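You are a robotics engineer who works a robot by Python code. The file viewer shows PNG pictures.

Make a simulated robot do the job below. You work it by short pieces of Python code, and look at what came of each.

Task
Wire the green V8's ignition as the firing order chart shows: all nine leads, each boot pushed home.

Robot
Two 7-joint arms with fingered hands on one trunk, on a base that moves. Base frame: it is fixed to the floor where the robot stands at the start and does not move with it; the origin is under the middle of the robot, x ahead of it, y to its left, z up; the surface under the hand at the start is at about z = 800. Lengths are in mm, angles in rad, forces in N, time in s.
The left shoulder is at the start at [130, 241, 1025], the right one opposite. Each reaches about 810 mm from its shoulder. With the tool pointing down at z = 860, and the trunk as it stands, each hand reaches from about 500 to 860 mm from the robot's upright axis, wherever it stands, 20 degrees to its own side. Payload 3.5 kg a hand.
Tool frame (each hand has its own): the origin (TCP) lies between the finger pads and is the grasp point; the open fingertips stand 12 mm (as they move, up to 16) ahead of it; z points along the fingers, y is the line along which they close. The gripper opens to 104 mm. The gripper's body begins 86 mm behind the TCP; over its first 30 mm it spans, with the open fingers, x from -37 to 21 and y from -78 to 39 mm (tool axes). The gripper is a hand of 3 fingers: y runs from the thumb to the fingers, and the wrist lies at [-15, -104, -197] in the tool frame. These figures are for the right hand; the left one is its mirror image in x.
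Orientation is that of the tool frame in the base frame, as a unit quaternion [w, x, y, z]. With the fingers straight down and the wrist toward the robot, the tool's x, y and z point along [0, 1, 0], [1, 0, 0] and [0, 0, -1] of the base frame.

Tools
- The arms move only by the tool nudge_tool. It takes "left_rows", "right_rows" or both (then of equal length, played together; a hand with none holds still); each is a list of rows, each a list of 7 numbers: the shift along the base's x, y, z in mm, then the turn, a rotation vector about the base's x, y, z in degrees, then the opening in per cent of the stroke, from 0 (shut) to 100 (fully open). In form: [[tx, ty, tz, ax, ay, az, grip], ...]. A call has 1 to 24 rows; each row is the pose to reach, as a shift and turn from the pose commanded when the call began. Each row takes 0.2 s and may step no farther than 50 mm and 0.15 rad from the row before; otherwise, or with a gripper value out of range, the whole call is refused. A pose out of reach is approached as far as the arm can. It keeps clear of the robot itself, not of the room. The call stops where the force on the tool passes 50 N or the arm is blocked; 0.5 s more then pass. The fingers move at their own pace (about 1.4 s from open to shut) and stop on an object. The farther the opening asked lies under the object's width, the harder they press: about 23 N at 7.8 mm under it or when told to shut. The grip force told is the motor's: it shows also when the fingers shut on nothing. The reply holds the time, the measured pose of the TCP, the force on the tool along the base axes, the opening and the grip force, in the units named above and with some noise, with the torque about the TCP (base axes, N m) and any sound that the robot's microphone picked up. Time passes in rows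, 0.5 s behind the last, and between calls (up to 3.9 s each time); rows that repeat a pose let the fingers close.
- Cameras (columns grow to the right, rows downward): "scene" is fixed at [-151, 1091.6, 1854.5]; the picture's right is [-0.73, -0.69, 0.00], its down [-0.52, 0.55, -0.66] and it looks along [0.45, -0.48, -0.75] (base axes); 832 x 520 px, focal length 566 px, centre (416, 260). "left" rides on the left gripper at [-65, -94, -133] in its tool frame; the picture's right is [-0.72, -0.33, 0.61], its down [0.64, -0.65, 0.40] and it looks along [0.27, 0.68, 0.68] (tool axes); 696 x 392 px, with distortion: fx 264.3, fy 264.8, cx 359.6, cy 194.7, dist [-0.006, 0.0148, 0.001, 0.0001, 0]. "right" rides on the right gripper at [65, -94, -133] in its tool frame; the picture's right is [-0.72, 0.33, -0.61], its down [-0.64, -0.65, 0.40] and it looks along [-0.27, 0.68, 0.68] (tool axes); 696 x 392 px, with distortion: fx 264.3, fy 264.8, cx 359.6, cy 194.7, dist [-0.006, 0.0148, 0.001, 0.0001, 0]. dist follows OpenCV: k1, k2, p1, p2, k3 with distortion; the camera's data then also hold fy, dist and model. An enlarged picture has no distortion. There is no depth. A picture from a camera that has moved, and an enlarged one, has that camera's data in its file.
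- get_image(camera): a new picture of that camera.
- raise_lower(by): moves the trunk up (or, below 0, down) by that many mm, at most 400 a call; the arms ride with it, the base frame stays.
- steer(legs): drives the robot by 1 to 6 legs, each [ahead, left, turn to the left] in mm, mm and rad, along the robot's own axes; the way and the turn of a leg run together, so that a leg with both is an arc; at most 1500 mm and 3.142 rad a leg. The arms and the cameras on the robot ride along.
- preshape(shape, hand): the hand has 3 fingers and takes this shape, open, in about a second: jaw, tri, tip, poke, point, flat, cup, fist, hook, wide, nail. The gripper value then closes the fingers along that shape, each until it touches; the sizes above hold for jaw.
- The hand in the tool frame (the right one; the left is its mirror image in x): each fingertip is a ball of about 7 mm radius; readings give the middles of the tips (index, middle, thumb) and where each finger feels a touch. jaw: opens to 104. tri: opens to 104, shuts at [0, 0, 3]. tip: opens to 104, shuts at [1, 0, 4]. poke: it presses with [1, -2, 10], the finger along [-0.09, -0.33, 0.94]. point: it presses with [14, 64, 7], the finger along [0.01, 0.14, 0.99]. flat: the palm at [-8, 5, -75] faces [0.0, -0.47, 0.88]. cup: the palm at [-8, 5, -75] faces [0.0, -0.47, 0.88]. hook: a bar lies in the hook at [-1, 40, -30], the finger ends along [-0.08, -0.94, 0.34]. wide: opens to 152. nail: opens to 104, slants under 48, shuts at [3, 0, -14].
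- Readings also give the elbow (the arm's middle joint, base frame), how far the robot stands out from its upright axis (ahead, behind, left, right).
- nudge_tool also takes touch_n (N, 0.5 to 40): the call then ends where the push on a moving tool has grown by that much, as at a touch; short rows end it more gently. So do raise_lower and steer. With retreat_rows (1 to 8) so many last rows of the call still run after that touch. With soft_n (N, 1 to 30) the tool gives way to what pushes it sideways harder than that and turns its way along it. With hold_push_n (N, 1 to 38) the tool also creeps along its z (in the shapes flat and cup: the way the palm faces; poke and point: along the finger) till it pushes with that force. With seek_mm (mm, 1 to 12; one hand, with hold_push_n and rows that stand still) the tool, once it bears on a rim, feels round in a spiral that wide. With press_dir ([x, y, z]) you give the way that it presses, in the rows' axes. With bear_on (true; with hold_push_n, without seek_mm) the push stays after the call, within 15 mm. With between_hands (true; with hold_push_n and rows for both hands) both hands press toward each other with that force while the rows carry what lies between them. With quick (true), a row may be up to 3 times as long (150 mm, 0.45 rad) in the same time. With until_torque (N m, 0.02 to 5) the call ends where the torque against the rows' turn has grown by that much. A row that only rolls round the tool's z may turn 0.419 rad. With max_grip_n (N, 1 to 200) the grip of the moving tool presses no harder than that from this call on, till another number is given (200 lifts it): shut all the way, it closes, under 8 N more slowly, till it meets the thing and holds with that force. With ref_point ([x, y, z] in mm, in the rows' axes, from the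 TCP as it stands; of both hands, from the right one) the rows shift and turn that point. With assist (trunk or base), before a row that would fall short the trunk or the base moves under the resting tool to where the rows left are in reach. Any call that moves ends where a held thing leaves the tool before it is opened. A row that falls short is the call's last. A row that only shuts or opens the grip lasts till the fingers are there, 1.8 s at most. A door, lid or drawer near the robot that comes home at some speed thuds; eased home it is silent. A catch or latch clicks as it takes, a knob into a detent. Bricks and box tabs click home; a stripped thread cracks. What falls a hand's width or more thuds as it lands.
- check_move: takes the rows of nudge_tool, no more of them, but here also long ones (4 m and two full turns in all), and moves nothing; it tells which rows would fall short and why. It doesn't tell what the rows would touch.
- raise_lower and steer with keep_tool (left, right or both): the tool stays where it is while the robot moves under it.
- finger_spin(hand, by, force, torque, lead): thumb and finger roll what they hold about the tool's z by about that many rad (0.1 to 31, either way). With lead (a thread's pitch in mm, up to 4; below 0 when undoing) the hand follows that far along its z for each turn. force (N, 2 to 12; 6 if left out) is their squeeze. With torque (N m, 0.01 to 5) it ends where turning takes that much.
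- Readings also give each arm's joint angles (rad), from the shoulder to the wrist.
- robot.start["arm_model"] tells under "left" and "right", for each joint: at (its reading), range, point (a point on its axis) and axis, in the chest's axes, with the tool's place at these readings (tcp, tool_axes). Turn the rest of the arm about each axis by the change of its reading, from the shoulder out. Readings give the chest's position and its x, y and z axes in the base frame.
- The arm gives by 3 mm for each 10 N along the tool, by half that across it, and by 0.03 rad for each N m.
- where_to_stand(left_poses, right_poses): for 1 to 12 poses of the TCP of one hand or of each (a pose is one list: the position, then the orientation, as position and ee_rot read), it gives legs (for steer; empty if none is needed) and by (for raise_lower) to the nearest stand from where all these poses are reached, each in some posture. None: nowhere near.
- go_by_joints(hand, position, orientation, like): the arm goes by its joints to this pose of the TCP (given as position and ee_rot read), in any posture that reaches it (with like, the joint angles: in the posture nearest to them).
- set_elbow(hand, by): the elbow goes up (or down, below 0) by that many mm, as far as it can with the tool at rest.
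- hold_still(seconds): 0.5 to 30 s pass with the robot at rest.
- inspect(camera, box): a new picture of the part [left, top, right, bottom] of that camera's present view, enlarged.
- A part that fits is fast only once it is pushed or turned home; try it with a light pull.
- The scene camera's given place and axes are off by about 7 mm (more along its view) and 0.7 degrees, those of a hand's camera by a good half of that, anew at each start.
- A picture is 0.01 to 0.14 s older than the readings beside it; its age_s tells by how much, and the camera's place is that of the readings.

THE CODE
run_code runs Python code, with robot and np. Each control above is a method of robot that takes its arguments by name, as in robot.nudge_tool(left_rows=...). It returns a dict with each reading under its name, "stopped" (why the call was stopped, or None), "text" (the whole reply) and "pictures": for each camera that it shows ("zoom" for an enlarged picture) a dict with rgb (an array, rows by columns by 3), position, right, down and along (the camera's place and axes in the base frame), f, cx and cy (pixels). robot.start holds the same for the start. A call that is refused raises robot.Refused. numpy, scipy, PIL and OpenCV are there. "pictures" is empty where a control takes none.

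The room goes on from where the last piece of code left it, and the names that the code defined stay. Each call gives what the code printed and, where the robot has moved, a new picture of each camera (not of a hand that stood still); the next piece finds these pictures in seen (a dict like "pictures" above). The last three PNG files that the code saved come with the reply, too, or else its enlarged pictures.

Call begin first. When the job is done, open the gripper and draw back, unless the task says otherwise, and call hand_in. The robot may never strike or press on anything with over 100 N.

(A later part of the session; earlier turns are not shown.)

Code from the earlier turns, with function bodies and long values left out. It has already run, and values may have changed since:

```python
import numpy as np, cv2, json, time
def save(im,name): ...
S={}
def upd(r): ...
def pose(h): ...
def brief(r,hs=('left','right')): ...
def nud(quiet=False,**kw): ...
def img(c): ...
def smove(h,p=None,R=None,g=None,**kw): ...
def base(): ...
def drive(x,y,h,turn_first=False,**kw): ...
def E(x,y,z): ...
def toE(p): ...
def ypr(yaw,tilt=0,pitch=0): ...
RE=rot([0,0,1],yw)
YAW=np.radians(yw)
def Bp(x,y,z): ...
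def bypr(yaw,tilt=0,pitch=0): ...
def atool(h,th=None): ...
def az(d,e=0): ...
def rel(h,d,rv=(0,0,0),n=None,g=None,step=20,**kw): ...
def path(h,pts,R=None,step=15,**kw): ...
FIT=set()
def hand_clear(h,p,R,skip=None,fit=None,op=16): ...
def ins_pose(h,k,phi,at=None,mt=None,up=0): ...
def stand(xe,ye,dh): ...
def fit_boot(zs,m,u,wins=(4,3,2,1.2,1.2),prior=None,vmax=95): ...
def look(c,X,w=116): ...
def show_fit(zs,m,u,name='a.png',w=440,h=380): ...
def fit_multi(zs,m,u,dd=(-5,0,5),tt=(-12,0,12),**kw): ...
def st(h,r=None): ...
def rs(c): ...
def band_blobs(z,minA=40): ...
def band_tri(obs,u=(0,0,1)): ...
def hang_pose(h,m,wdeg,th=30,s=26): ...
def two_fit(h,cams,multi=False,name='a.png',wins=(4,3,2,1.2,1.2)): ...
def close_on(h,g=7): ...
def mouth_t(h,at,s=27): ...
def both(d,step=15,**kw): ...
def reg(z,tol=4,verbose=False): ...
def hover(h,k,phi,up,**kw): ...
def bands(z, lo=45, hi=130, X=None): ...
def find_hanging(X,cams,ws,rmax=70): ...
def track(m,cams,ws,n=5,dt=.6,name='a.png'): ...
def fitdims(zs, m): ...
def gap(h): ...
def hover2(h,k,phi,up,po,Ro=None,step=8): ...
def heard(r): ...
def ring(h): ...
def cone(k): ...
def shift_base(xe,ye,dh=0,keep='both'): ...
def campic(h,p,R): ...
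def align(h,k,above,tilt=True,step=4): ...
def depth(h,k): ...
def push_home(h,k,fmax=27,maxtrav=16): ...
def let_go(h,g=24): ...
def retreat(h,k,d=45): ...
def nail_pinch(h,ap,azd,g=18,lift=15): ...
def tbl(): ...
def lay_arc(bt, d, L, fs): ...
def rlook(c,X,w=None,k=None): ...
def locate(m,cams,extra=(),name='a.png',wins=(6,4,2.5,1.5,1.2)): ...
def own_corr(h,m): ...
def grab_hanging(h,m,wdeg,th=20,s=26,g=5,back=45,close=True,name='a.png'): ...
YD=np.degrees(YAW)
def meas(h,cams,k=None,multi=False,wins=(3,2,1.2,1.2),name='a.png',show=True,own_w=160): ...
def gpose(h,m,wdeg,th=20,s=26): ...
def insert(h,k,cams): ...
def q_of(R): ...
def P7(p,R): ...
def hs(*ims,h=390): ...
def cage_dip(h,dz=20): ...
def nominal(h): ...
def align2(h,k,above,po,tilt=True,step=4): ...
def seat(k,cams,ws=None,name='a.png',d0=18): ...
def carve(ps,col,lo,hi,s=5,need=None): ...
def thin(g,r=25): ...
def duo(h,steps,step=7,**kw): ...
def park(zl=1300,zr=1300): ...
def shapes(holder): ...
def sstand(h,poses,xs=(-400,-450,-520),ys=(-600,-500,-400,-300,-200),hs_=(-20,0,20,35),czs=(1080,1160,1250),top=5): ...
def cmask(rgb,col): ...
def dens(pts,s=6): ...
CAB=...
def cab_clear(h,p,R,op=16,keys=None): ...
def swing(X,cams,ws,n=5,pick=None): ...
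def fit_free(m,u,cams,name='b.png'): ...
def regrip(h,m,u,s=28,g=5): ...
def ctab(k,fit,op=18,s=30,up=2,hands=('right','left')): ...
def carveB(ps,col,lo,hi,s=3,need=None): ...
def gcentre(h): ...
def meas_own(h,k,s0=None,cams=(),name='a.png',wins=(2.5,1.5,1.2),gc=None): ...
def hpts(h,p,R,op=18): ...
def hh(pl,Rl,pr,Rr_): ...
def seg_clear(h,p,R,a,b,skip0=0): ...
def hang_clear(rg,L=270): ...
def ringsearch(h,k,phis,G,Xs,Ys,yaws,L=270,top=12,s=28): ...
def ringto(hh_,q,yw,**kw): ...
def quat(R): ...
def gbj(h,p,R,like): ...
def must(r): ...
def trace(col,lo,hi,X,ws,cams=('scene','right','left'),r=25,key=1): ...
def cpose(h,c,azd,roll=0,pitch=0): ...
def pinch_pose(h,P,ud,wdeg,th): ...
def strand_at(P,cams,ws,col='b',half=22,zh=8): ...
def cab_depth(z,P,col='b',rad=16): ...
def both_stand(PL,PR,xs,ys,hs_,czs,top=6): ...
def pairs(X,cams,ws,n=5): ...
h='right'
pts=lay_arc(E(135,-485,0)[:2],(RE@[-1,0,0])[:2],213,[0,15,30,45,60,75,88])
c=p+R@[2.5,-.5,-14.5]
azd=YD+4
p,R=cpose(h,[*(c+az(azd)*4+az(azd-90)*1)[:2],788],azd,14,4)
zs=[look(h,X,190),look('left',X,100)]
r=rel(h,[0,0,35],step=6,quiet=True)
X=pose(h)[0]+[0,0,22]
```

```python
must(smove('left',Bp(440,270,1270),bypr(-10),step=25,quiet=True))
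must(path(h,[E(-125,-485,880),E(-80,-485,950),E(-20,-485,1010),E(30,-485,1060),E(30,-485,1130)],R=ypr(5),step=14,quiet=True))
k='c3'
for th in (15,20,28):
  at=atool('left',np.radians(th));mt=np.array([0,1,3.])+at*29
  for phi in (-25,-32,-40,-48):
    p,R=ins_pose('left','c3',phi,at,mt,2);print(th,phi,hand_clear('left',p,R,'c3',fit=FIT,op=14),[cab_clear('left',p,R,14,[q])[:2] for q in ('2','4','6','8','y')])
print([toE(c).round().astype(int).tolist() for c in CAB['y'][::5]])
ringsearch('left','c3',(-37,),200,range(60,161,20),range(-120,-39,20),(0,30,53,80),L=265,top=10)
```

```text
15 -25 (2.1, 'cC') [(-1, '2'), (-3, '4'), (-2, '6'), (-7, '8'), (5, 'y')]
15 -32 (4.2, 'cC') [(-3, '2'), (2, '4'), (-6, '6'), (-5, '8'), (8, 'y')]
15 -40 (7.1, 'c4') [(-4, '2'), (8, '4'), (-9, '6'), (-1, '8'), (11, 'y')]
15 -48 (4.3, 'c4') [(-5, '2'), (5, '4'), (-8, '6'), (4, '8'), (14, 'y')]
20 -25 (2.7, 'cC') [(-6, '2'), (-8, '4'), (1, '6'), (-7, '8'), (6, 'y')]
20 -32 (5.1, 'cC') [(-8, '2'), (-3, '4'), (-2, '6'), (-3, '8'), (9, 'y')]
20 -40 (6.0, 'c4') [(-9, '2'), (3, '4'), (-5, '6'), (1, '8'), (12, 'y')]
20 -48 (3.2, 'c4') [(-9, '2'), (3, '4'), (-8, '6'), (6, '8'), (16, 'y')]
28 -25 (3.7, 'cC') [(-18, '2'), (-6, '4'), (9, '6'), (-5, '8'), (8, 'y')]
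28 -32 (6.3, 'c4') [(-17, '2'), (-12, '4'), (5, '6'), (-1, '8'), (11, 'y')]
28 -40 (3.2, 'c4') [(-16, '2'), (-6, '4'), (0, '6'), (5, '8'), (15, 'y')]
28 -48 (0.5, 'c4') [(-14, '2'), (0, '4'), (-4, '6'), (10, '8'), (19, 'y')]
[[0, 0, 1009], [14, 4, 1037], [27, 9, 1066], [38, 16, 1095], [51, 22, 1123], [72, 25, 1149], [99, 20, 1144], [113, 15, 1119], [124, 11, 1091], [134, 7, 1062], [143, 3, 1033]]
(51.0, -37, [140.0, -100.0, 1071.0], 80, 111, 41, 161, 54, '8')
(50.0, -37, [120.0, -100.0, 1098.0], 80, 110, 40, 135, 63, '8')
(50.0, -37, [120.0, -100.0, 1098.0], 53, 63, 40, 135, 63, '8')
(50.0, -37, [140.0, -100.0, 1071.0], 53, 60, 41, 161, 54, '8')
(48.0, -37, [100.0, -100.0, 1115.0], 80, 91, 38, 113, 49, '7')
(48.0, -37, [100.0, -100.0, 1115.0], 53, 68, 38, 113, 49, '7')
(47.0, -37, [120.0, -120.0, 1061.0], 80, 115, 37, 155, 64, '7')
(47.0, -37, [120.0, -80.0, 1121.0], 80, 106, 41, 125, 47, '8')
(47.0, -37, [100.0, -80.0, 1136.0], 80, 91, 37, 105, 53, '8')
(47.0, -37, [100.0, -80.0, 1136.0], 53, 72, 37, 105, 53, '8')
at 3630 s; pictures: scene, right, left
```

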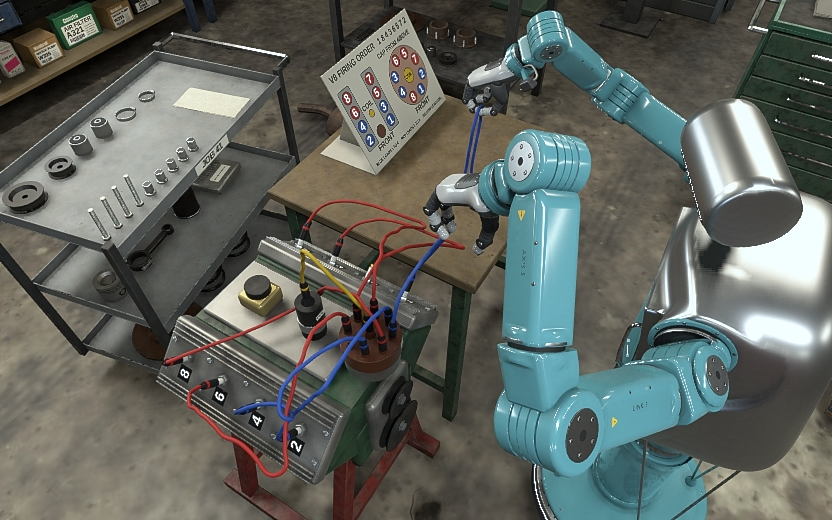

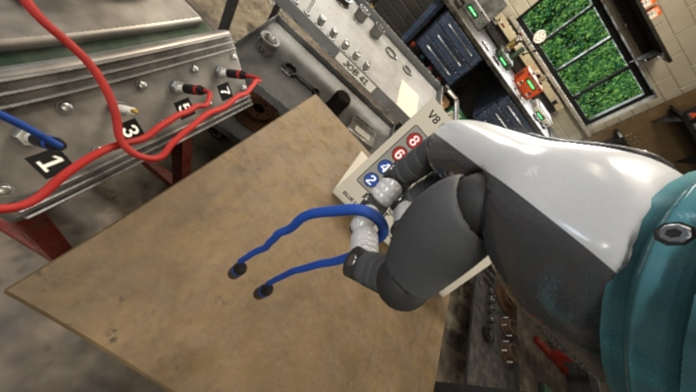

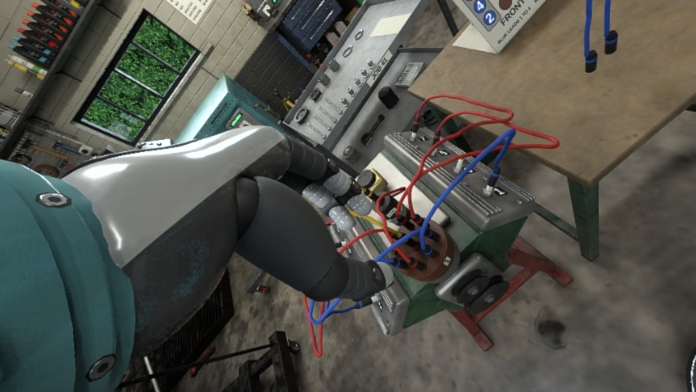

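```python
import inspect as _i
r=upd(robot.hold_still(seconds=.5));print(r['text'][:1500])
b=base();print('base E',toE([b[0],b[1],0])[:2],np.degrees(b[2]-YAW).round(1))
for h in ('left','right'): print(h,toE(pose(h)[0]).round(),np.round(S[h+'_joint angles'],2))
save(hs(img('scene')['rgb'],look('scene',E(0,0,1000),260)['rgb'],h=520),'a.png')
save(hs(img('left')['rgb'],img('right')['rgb'],h=392),'b.png')
for k,c in CAB.items():
    q=np.array([toE(x) for x in c]);print(k,len(q),q[::max(1,len(q)//9)].round().astype(int).tolist())
```

```text
time_s: 3634.5
left_position: [173.4, 651.7, 1269.0]
left_ee_rot: [0.002, 0.676, 0.737, -0.002]
left_contact_force: [0.2, -0.4, 0.3]
left_mean force: [0.31, 0.36, 0.15]
left_wrist_torque: [-0.03, -0.01, 0.01]
left_grip_width: 37.0
left_grip_force: 0.2
left_shape: tri
left_fingertips: [[-9.4, 26.0, 3.8], [8.2, 26.3, 4.3], [0.5, -27.2, 3.1]]
left_joint angles: [2.484, 0.946, -1.255, 1.71, 1.756, -1.859, 0.677]
left_elbow: [-72.0, 790.5, 1262.9]
right_position: [453.2, 252.6, 1130.3]
right_ee_rot: [0.002, 0.593, 0.805, 0.001]
right_contact_force: [-0.2, 0.2, -0.8]
right_mean force: [-0.1, 0.02, -0.64]
right_wrist_torque: [0.0, -0.01, 0.01]
right_grip_width: 0.0
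right_grip_force: 7.8
right_shape: nail
right_fingertips: [[5.6, 2.7, -13.9], [-9.0, -3.3, -59.0], [-0.5, -4.3, -15.4]]
right_joint angles: [1.791, 0.531, -0.89, 1.546, 1.025, -1.826, 0.723]
right_elbow: [268.3, 8.8, 1151.3]
trunk travel left (down, up): [-223.0, 531.0]
robot x, y, heading: [-180.3, 275.4, 0.264]
stands out: [649.0, 240.0, 541.0, 452.0]
chest position: [-108.2, 295.9, 1130.0]
chest axes: [[0.9468, 0.2546, -0.1967], [-0.2597, 0.9657, 0.0], [0.19, 0.0511, 0.9805]]
base E [-581.8 -326.4] 2.6
left [-155.  -36. 1269.] [ 2.5  0.9 -1.2  1.7  1.8 -1.9  0.7]
right [  32. -486. 1130.] [ 1.8  0.5 -0.9  1.6  1.  -1.8  0.7]
6 99 [[40, 16, 1000], [34, 67, 1046], [25, 135, 1041], [10, 198, 1021], [-16, 258, 992], [16, 292, 964], [88, 285, 961], [156, 278, 945], [212, 266, 911]]
5 100 [[40, -16, 1000], [37, -77, 1040], [25, -144, 1032], [0, -208, 1008], [-28, -260, 972], [-7, -294, 937], [61, -293, 939], [131, -292, 933], [200, -262, 914], [244, -232, 868]]
y 55 [[0, 0, 1009], [17, 4, 1042], [32, 12, 1078], [46, 20, 1112], [67, 25, 1144], [99, 20, 1144], [115, 14, 1113], [128, 9, 1080], [139, 4, 1044], [150, 0, 1009]]
4 67 [[-16, 40, 1000], [-8, 77, 1030], [5, 119, 1035], [20, 160, 1035], [18, 203, 1027], [5, 221, 999], [42, 217, 976], [81, 224, 958], [112, 240, 930], [137, 236, 888]]
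8 96 [[-40, 16, 1000], [7, 0, 1040], [68, -8, 1029], [116, -22, 988], [156, -39, 936], [193, 5, 915], [227, 58, 910], [260, 110, 905], [294, 159, 890], [327, 208, 875]]
1 69 [[-40, -16, 1000], [-35, -41, 1035], [-30, -81, 1058], [-27, -122, 1070], [-25, -167, 1078], [-18, -206, 1065], [-4, -212, 1024], [9, -209, 981], [22, -210, 938], [36, -218, 895]]
2 73 [[-16, -40, 1000], [-25, -7, 1042], [-33, 40, 1060], [-38, 93, 1072], [-42, 143, 1074], [-29, 180, 1045], [-6, 202, 1005], [14, 214, 963], [30, 222, 917], [44, 232, 868]]
7 99 [[16, -40, 1000], [38, -85, 1048], [55, -152, 1047], [67, -209, 1015], [71, -264, 973], [117, -291, 951], [186, -291, 946], [253, -283, 935], [309, -262, 910]]
at 3635 s; pictures: scene, a.png, b.png
```

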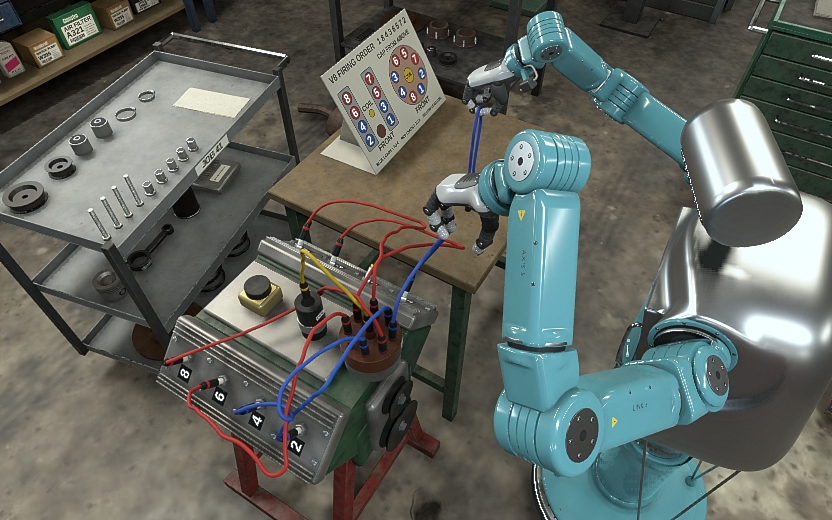

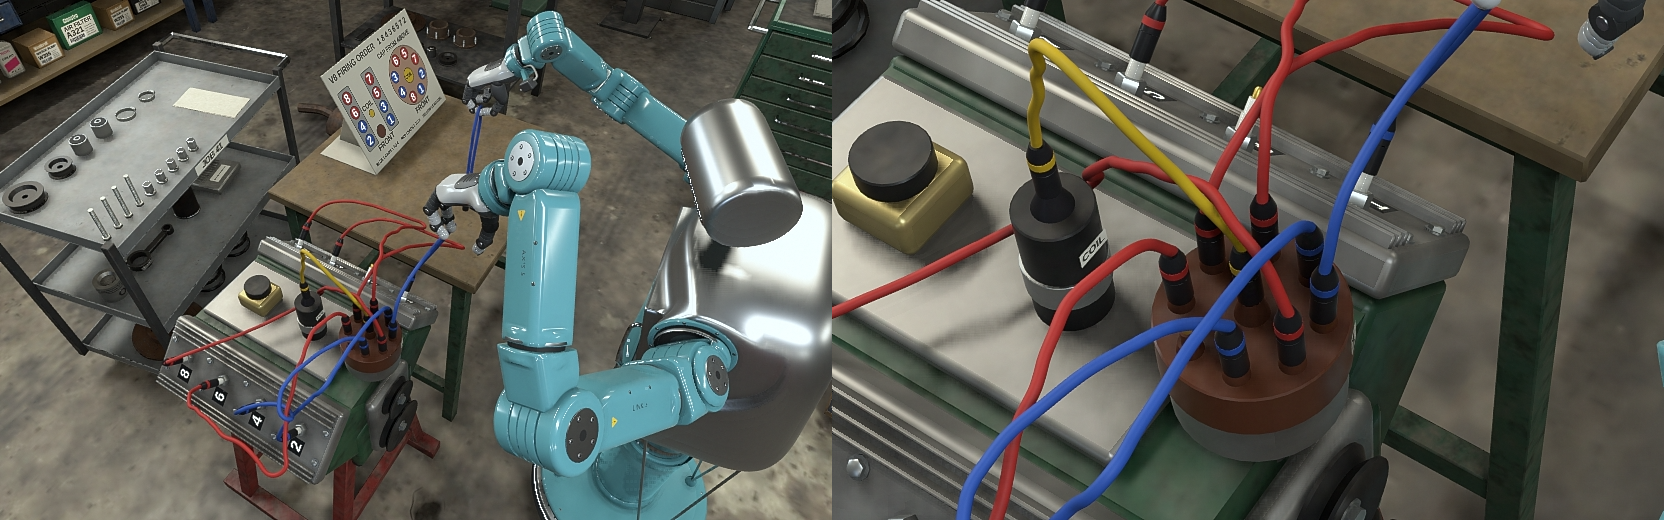

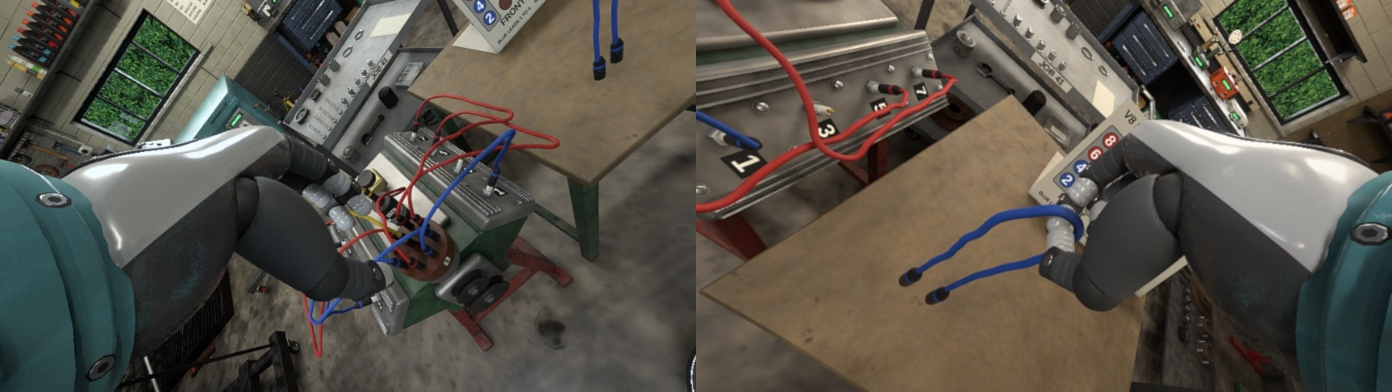

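```python
import time
t0=time.time()
h='left';at=atool(h,np.radians(20));mt=np.array([0,1,3.])+at*27
PL=[gpose(h,E(40,-40,1140),YD-38,20,27),ins_pose(h,'c3',-38,at,mt,70),ins_pose(h,'c3',-38,at,mt,0)]
def rp(q,yw,pitch=0):
    Ro=ypr(yw,0,pitch);return (E(*q)-Ro@[0,0,-20],Ro)
for yw,pt in ((53,0),(53,20),(30,10)):
    print(yw,pt)
    PR=[rp((50,-50,1400),yw,pt),rp((100,-80,1136),yw,0)]
    print('hh',[round(hh(*a,*b)) for a,b in ((PL[0],PR[0]),(PL[2],PR[1]))])
    o=both_stand(PL,PR,(-450,-500,-550),(-200,-120,-40,40),(0,12,25),(1250,1320),top=4)
    print(time.time()-t0)
```

```text
53 0
hh [58, 74]
(0.37, -500, -200, 25, 1320, [0.37, 0.48, 0.53, 0.44, 0.8])
(0.33, -500, -200, 25, 1250, [0.33, 0.37, 0.44, 0.33, 0.69])
(0.32, -550, -120, 12, 1320, [0.32, 0.38, 0.52, 0.48, 0.69])
(0.27, -450, -200, 25, 1250, [0.27, 0.27, 0.32, 0.32, 0.66])
37
3.1161036491394043
53 20
hh [55, 74]
(0.37, -500, -200, 25, 1320, [0.37, 0.48, 0.53, 0.69, 0.8])
(0.33, -500, -200, 25, 1250, [0.33, 0.37, 0.44, 0.59, 0.69])
(0.33, -550, -200, 12, 1320, [0.33, 0.46, 0.59, 0.53, 0.39])
(0.32, -550, -120, 12, 1320, [0.32, 0.38, 0.52, 0.76, 0.69])
49
6.935788869857788
30 10
hh [58, 55]
(0.37, -500, -200, 25, 1320, [0.37, 0.48, 0.53, 0.43, 0.66])
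(0.33, -500, -200, 25, 1250, [0.33, 0.37, 0.44, 0.36, 0.56])
(0.33, -550, -200, 12, 1320, [0.33, 0.46, 0.59, 0.37, 0.43])
(0.32, -550, -120, 12, 1320, [0.32, 0.38, 0.52, 0.57, 0.71])
49
10.705387115478516
at 3635 s; pictures: none, as the robot has not moved
```

```python
r=upd(robot.raise_lower(by=190));brief(r);print(S['chest position'])
p,R=pose('right');print(toE(p).round())
must(smove('right',np.array([p[0],p[1],1400]),None,step=10,quiet=True))
print(toE(pose('left')[0]).round(),toE(pose('right')[0]).round())
r=drive(*stand(-500,-200,25))
b=base();print('base E',toE([b[0],b[1],0])[:2],np.degrees(b[2]-YAW).round(1),S['chest position'])
for h in ('left','right'): print(h,toE(pose(h)[0]).round(),np.round(S[h+'_joint angles'],2))
```

```text
stop=None | l p=[174.9, 653.7, 1458.6] F=[-0.3, -0.1, 0.8] w=37.0 g=0.1 | r p=[452.0, 253.2, 1319.4] F=[0.1, 0.6, -1.0] w=0.0 g=7.4
[-156.6, 283.6, 1317.4]
[  31. -485. 1319.]
[-154.  -35. 1461.] [  31. -485. 1402.]
stop=None | l p=[56.3, 905.4, 1459.0] F=[0.4, 0.4, -0.3] w=37.0 g=0.1 | r p=[466.0, 642.1, 1400.6] F=[-0.1, -0.2, -1.4] w=0.0 g=7.8
base [-124.3, 421.0, 0.653]
base E [-495.6 -196.4] 24.9 [-108.9, 435.7, 1316.8]
left [-214.  237. 1459.] [ 2.   0.8 -0.9  1.5  1.5 -2.   0.6]
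right [ 129. -108. 1401.] [ 1.8  0.2 -0.7  1.   0.8 -1.9  0.4]
at 3648 s; pictures: scene, right, left
```

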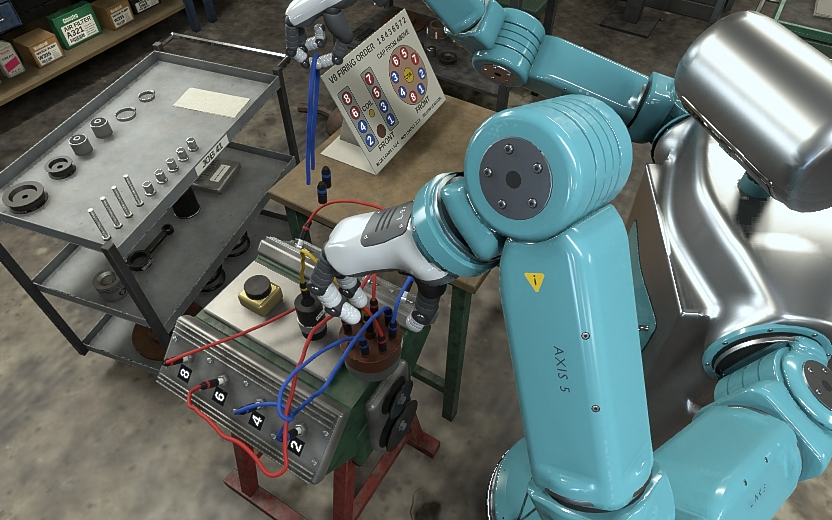

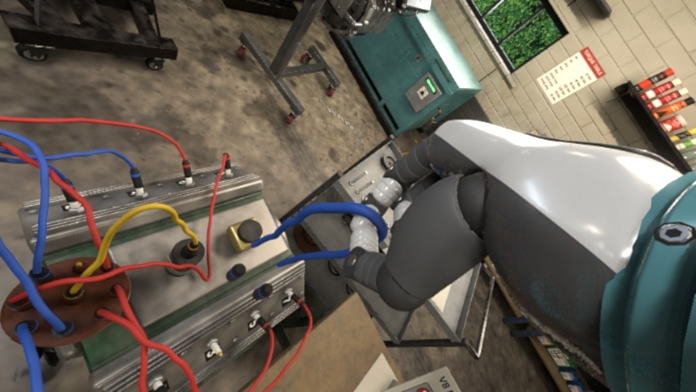

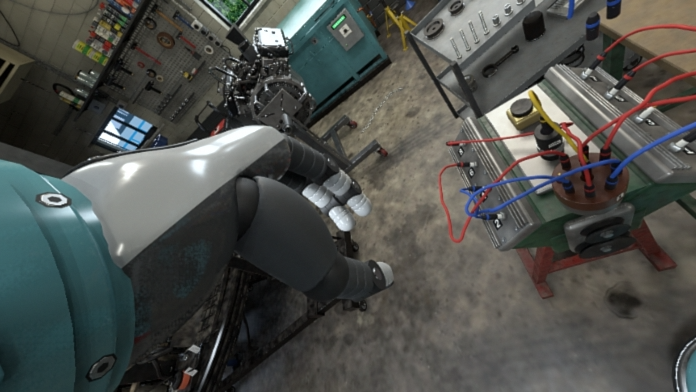

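```python
upd(robot.hold_still(seconds=3))
z=look('scene',E(129,-108,1200),170);save(z['rgb'],'b.png')
p,R=rp((70,-65,1410),53,10)
must(smove('right',p,R,step=6,astep=2,quiet=True))
upd(robot.hold_still(seconds=6));print(toE(ring('right')).round(),np.round(S['right_joint angles'],2))
save(hs(look('scene',E(70,-65,1220),170)['rgb'],img('right')['rgb']),'a.png')
```

```text
[  68.  -65. 1411.] [ 1.6  0.3 -0.6  1.4  0.9 -1.8  0.2]
at 3665 s; pictures: scene, right, b.png, a.png
```

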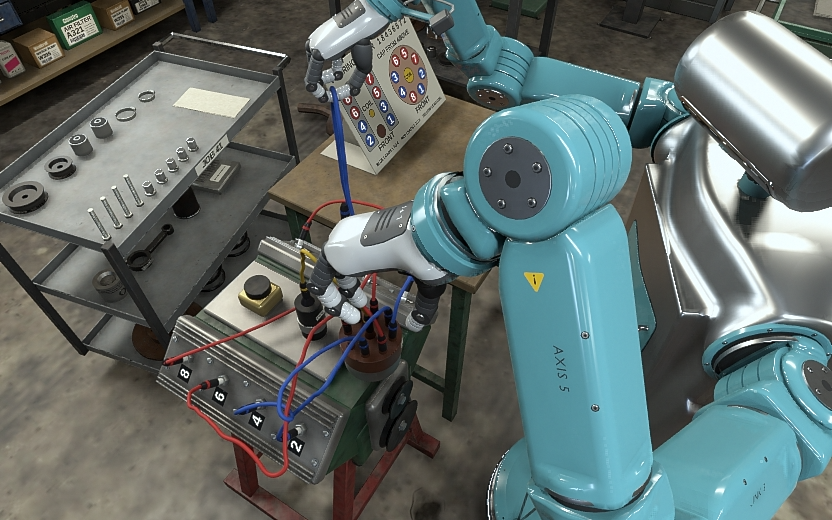

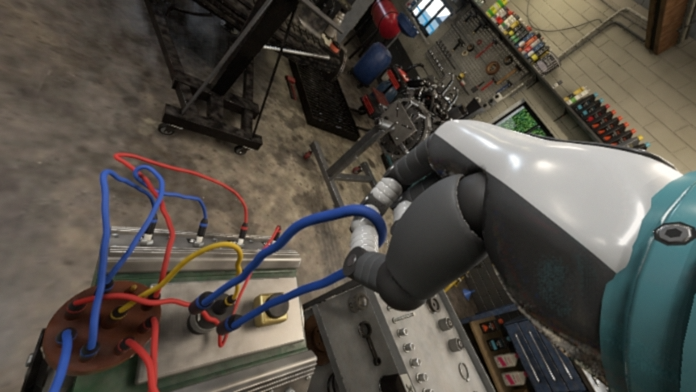

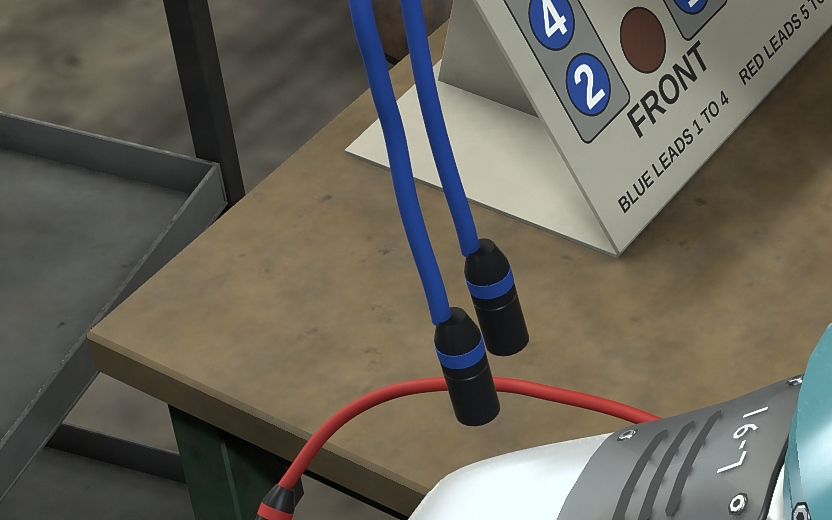

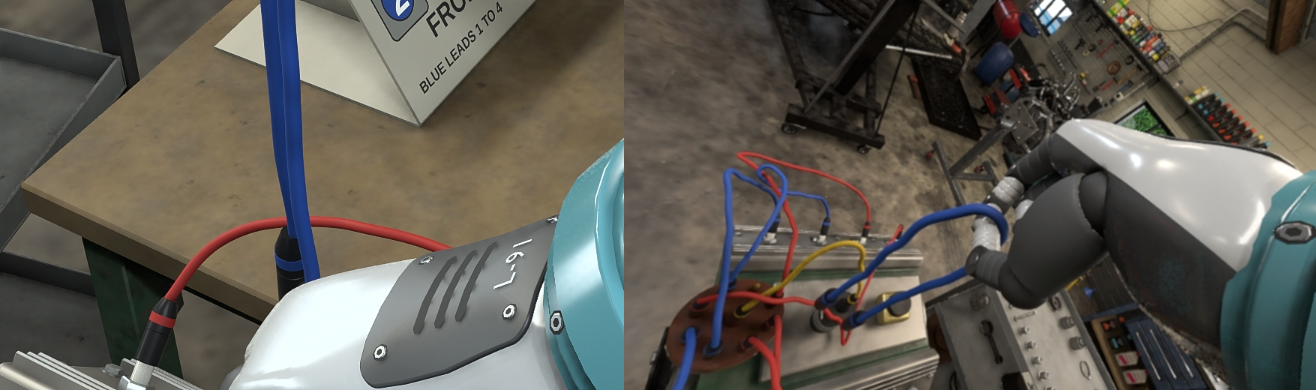

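```python
W=YD-38
pg,R=gpose('left',E(55,-52,1145),W,20,27)
p=pg-az(W)*90+[0,0,20]
print(cab_clear('left',p,R,36),cab_clear('left',pg,R,36),hh(p,R,*pose('right')))
must(smove('left',p,R,g=36,step=25,astep=5,quiet=True));print(np.round(S['left_joint angles'],2))
upd(robot.hold_still(seconds=4))
o,zs=pairs(E(70,-65,1175),('right','left'),(200,220),n=5)
save(hs(*[z['rgb'] for z in zs]),'a.png')
```

```text
(69, 'y', [-6, 25, 4]) (35, 'y', [14, 38, -7]) 90.21472812242908
[ 1.7  0.2 -1.5  1.7  0.9 -1.6  2. ]
[[76.0, -72.8, 1148.5]]
[[77.3, -71.5, 1148.2]]
[[76.7, -71.5, 1148.5]]
[[76.9, -72.0, 1148.4]]
[[76.8, -71.4, 1148.4]]
at 3681 s; pictures: scene, left, a.png
```

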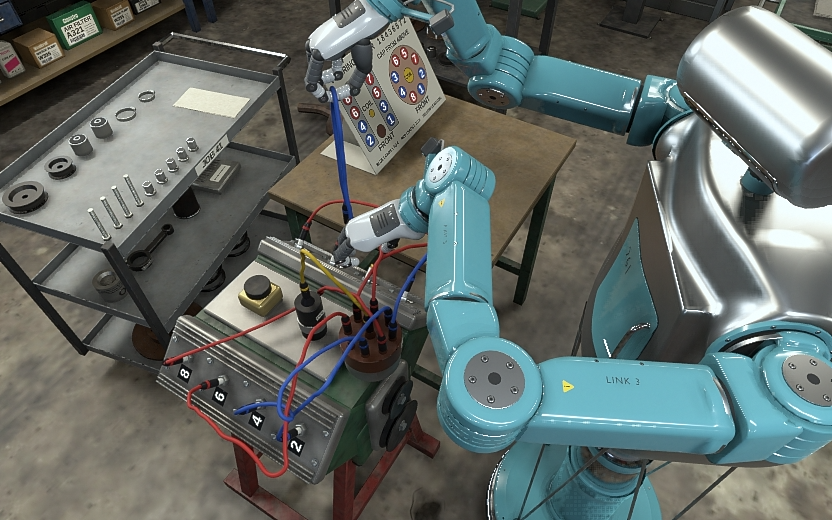

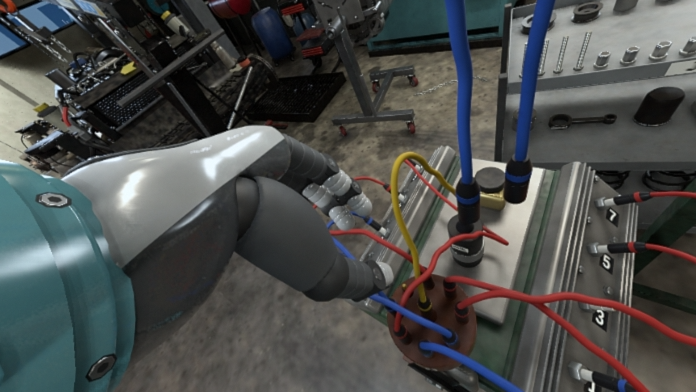

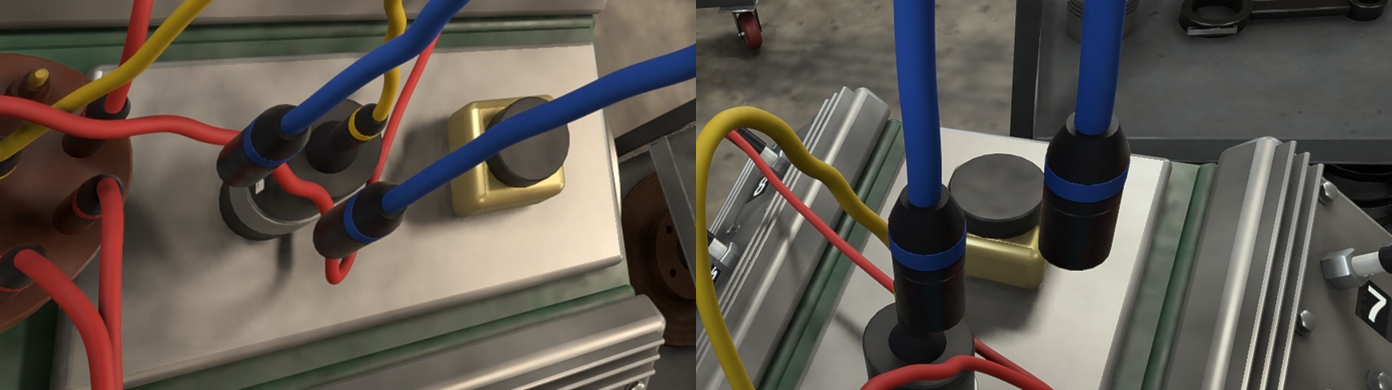

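```python
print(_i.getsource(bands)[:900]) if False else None
upd(robot.hold_still(seconds=2))
zs=[look(c,E(65,-60,1172),160) for c in ('right','left')]
bs=[bands(z,X=E(65,-60,1172)) for z in zs];print(bs)
for a in bs[0]:
    for b in bs[1]:
        m,e=band_tri([(zs[0],a),(zs[1],b)]);print(toE(m).round(1),np.round(e,1))
save(hs(*[z['rgb'] for z in zs]),'b.png')
```

```text
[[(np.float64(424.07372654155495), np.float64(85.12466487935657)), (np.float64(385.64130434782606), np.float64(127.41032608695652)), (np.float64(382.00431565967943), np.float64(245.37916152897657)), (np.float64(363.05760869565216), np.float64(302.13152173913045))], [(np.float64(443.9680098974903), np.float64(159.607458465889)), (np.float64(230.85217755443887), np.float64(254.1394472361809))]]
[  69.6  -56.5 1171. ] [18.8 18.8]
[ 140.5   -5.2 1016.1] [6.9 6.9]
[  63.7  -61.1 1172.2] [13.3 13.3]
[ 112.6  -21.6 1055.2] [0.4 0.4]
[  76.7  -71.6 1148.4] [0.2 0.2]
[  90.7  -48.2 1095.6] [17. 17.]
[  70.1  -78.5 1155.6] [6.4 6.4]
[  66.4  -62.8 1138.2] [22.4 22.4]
at 3683 s; pictures: scene, b.png
```

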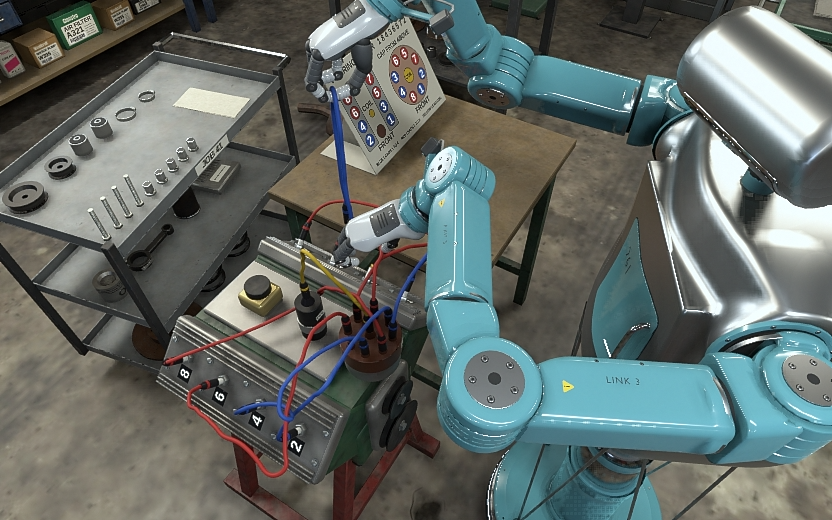

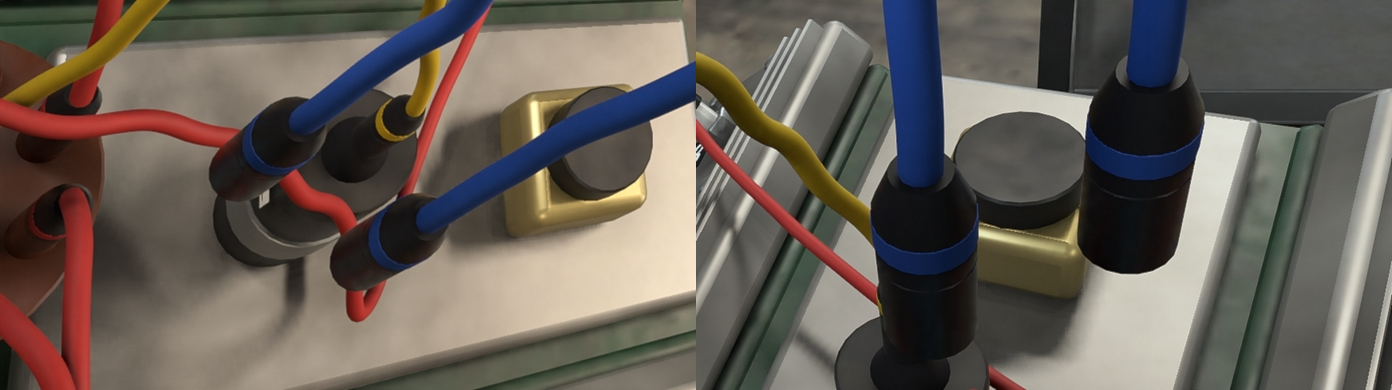

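```python
m,e=band_tri([(zs[0],(256.,158.)),(zs[1],bs[1][1])]);print(toE(m).round(1),e)
m,zz=locate(m,('right','left','scene'))
```

```text
[  45.6  -46.9 1154.2] [0.29699044175732514, 0.29699044175741224]
boot [  50.   -44.2 1146.2] [0.03, -0.0, 1.0] [(41, 79), (81, 89), (0, 5)] [(1, [-3.4, 0.6]), None, None]
at 3683 s; pictures: a.png
```

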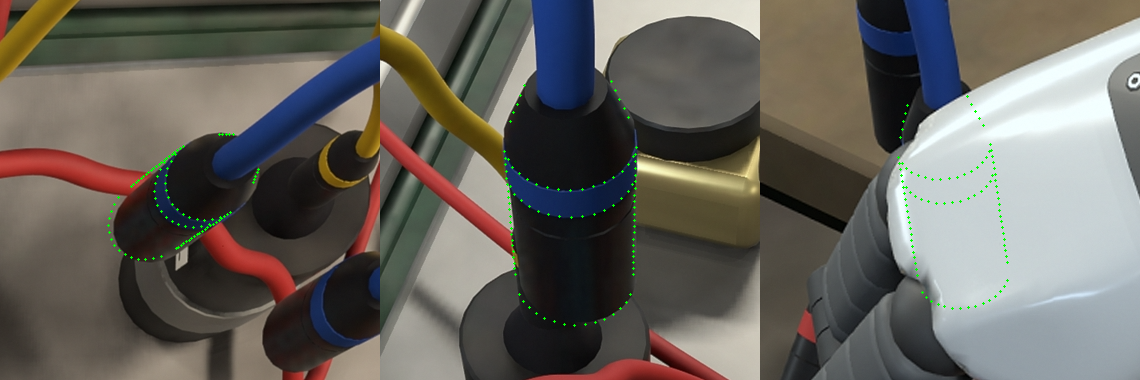

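```python
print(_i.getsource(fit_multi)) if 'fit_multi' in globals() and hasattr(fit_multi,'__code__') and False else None
zs=[look(c,m+[0,0,22],130) for c in ('right','left')]
for m0 in (E(45.6,-46.9,1154),E(50,-44,1146),E(48,-46,1150),E(54,-44,1143)):
    m2,u2,info=fit_boot(zs,m0,[0,0,1],wins=(4,2.5,1.5,1.2),prior=lambda mm,uu:list(uu[:2]*40));print(toE(m2).round(1),u2.round(2),info)
m2,u2,info=fit_multi(zs,E(47,-46,1151),np.array([0,0,1.]));print(toE(m2).round(1),u2.round(2),info)
show_fit(zs,m2,u2,'a.png',w=380)
for z in zs: print(toE(z['position']).round())
```

```text
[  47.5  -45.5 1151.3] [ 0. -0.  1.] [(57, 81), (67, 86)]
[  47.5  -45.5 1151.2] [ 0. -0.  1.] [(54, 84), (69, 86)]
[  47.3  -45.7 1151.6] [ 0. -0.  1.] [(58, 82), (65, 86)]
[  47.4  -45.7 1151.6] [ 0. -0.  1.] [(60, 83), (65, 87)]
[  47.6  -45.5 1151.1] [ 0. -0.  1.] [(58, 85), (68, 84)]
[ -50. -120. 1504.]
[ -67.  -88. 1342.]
at 3683 s; pictures: a.png
```

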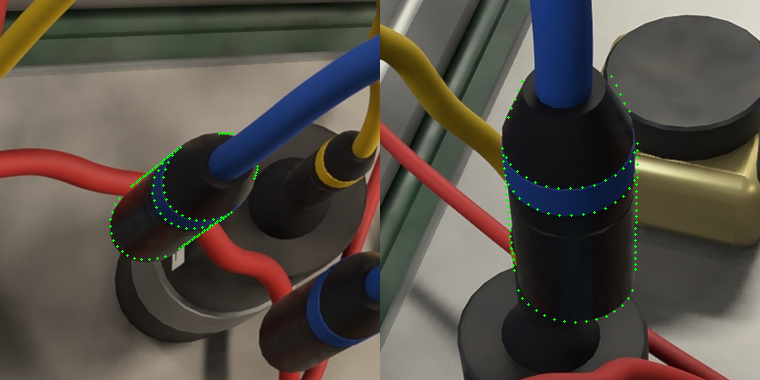

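```python
zl0=look('left',m+[0,0,22],130)
pL0,RL0=pose('left')
must(smove('left',pL0+RE@np.array([-55,-45,15.]),None,step=15,quiet=True));print(np.round(S['left_joint angles'],2))
upd(robot.hold_still(seconds=1))
zs=[rlook('scene',m+[0,0,22],70),look('left',m+[0,0,22],130),look('right',m+[0,0,22],130)]
m2,u2,info=fit_boot(zs+[zl0],E(49,-45,1148),[0,0,1],wins=(4,2.5,1.5,1.2),prior=lambda mm,uu:list(uu[:2]*40));print(toE(m2).round(1),u2.round(2),info,zs[0]['reg'])
show_fit(zs,m2,u2,'a.png',w=380)
```

```text
[ 1.8  0.2 -1.5  1.9  1.  -1.7  2.2]
[  49.   -45.  1147.6] [0. 0. 1.] [(61, 86), (45, 87), (46, 76), (61, 84)] None
at 3686 s; pictures: scene, left, a.png
```

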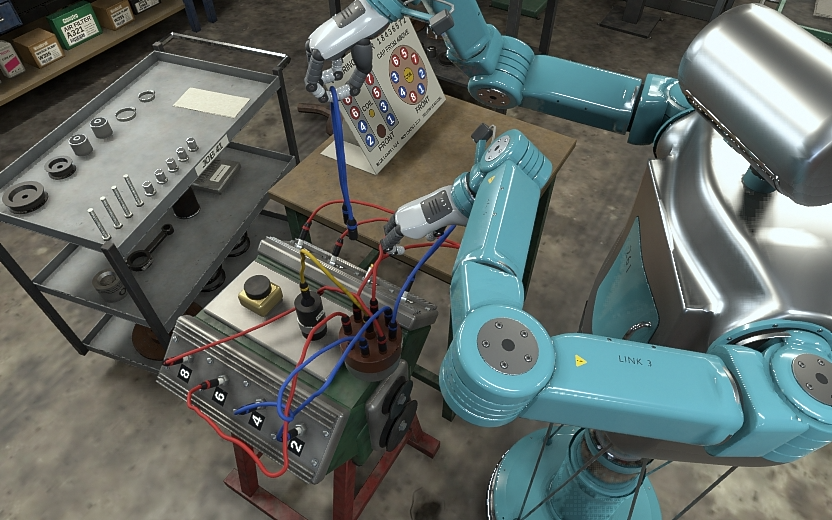

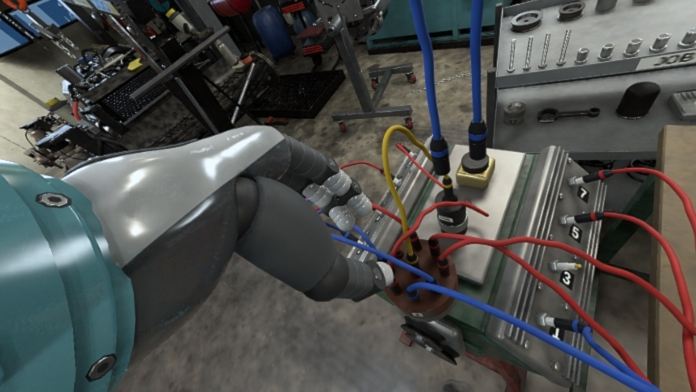

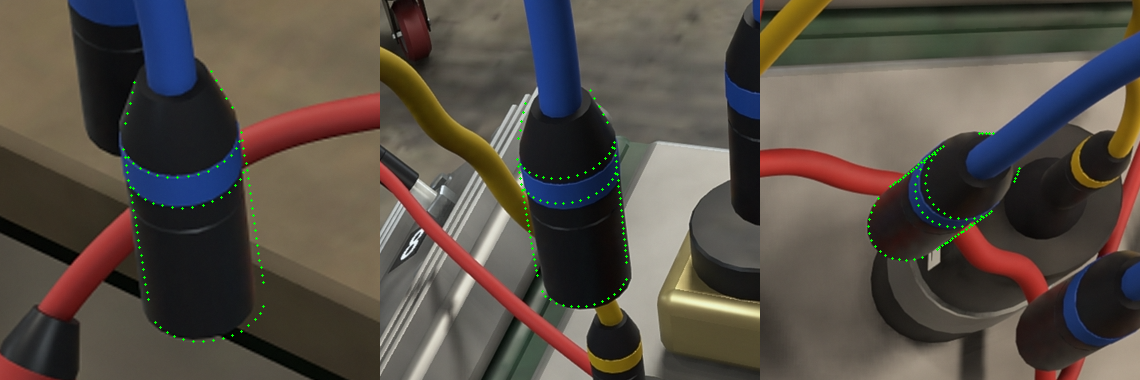

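```python
m=m2
for th in (15,20,25,30):
  at=atool('left',np.radians(th))
  for s in (27,30):
    mt=np.array([0,1,3.])+at*s
    print(th,s,[(phi,round(hand_clear('left',*ins_pose('left','c3',phi,at,mt,2),'c3',fit=FIT,op=18)[0]),cab_clear('left',*ins_pose('left','c3',phi,at,mt,2),18)[:2]) for phi in (-25,-32,-38,-45,-52)])
r=grab_hanging('left',m,YD-38,20,28)
```

```text
15 27 [(-25, 0, (-9, '8')), (-32, 2, (-7, '8')), (-38, 5, (-9, '6')), (-45, 5, (-11, '6')), (-52, 2, (-8, '6'))]
15 30 [(-25, 1, (-8, '8')), (-32, 4, (-6, '6')), (-38, 6, (-9, '6')), (-45, 6, (-9, '6')), (-52, 3, (-8, '6'))]
20 27 [(-25, 1, (-9, '8')), (-32, 3, (-9, '2')), (-38, 6, (-9, '2')), (-45, 3, (-10, '2')), (-52, 1, (-11, '6'))]
20 30 [(-25, 2, (-8, '4')), (-32, 4, (-8, '2')), (-38, 7, (-9, '2')), (-45, 4, (-9, '2')), (-52, 2, (-9, '2'))]
25 27 [(-25, 2, (-14, '2')), (-32, 4, (-14, '2')), (-38, 4, (-14, '2')), (-45, 2, (-13, '2')), (-52, -1, (-12, '2'))]
25 30 [(-25, 2, (-12, '2')), (-32, 5, (-13, '2')), (-38, 6, (-14, '2')), (-45, 3, (-14, '2')), (-52, 1, (-12, '2'))]
30 27 [(-25, 2, (-21, '2')), (-32, 5, (-22, '2')), (-38, 2, (-21, '2')), (-45, 0, (-18, '2')), (-52, -3, (-18, '2'))]
30 30 [(-25, 3, (-20, '2')), (-32, 6, (-19, '2')), (-38, 4, (-19, '2')), (-45, 2, (-17, '2')), (-52, 0, (-15, '2'))]
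own view [ 1.4 -0.3  0.5] [(71, 85)]
stop=None | l p=[375.2, 687.3, 1178.5] F=[-1.1, -0.3, 0.3] w=37.0 g=0.0 || left joints allow a turn about the tool's z of: [1.396, -0.698]
stop=None | l p=[375.1, 687.2, 1178.7] F=[-0.1, 0.1, 1.1] w=12.6 g=23.1 || left joints allow a turn about the tool's z of: [1.396, -0.698]
 tips [[-8.7, 13.2, 3.0], [9.9, 11.4, 2.4], [-0.6, -9.2, 0.6]] touch [[-5.9, 9.8, 2.1], [7.4, 9.0, 6.0], [-0.8, -3.8, 2.8]]
at 3694 s; pictures: scene, left, a.png
```

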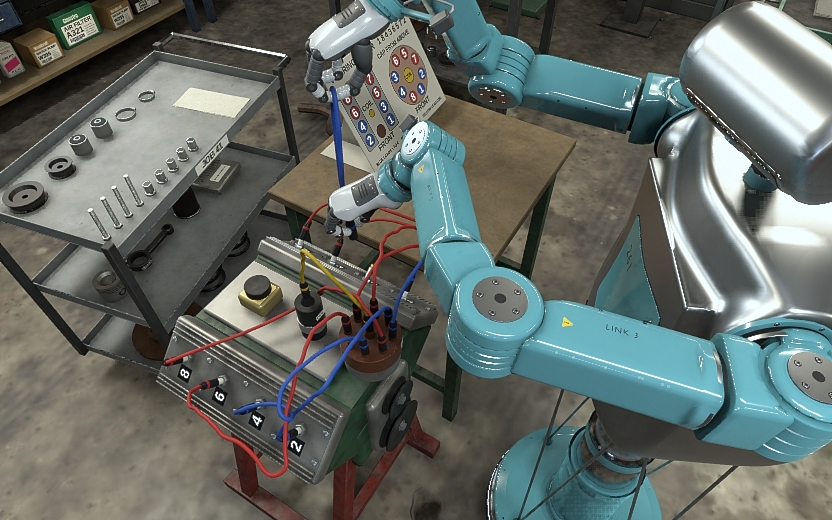

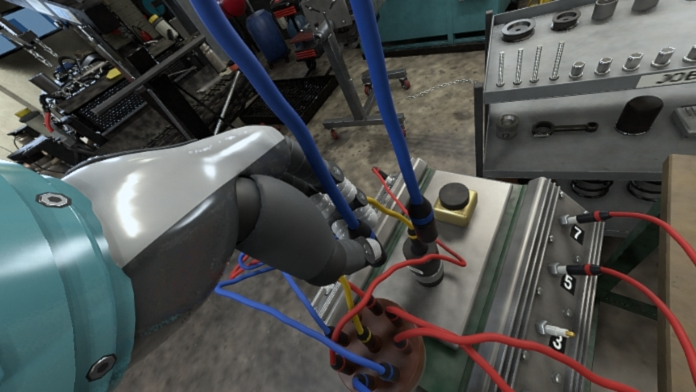

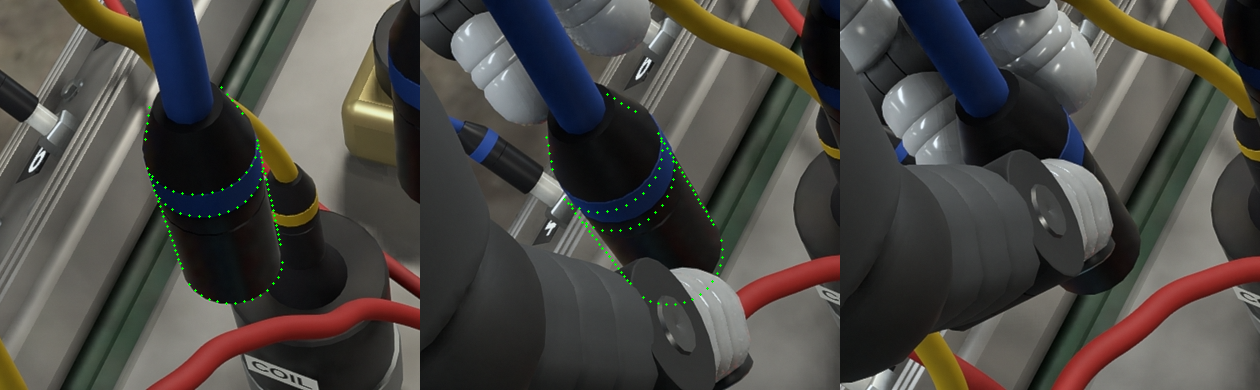

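```python
p,R=rp((120,-130,1350),53,0)
print(hh(*pose('left'),p,R))
must(smove('right',p,R,step=7,astep=2,quiet=True,touch_n=3));print('gap',gap('left'),S['left_contact_force'],S['right_contact_force'])
upd(robot.hold_still(seconds=1))
zs=meas('left',('left','right','scene'),multi=True)
print([toE(z['position']).round() for z in zs])
```

```text
68.55670187590876
gap 192.03917235478917 [0.0, 0.5, -0.3] [0.6, 0.0, -0.1]
 in hand: mouth [ 8.5  0.8 30.1] s26 [0.8 2.3 5.3] a [0.3, -0.06, 0.95] [(43, 56), (34, 60), (49, 62)] [None, None, None] w 12.8 g 21.9
[array([   0., -135., 1327.]), array([  15., -170., 1462.]), array([-380.,  457., 1850.])]
at 3701 s; pictures: scene, right, a.png
```

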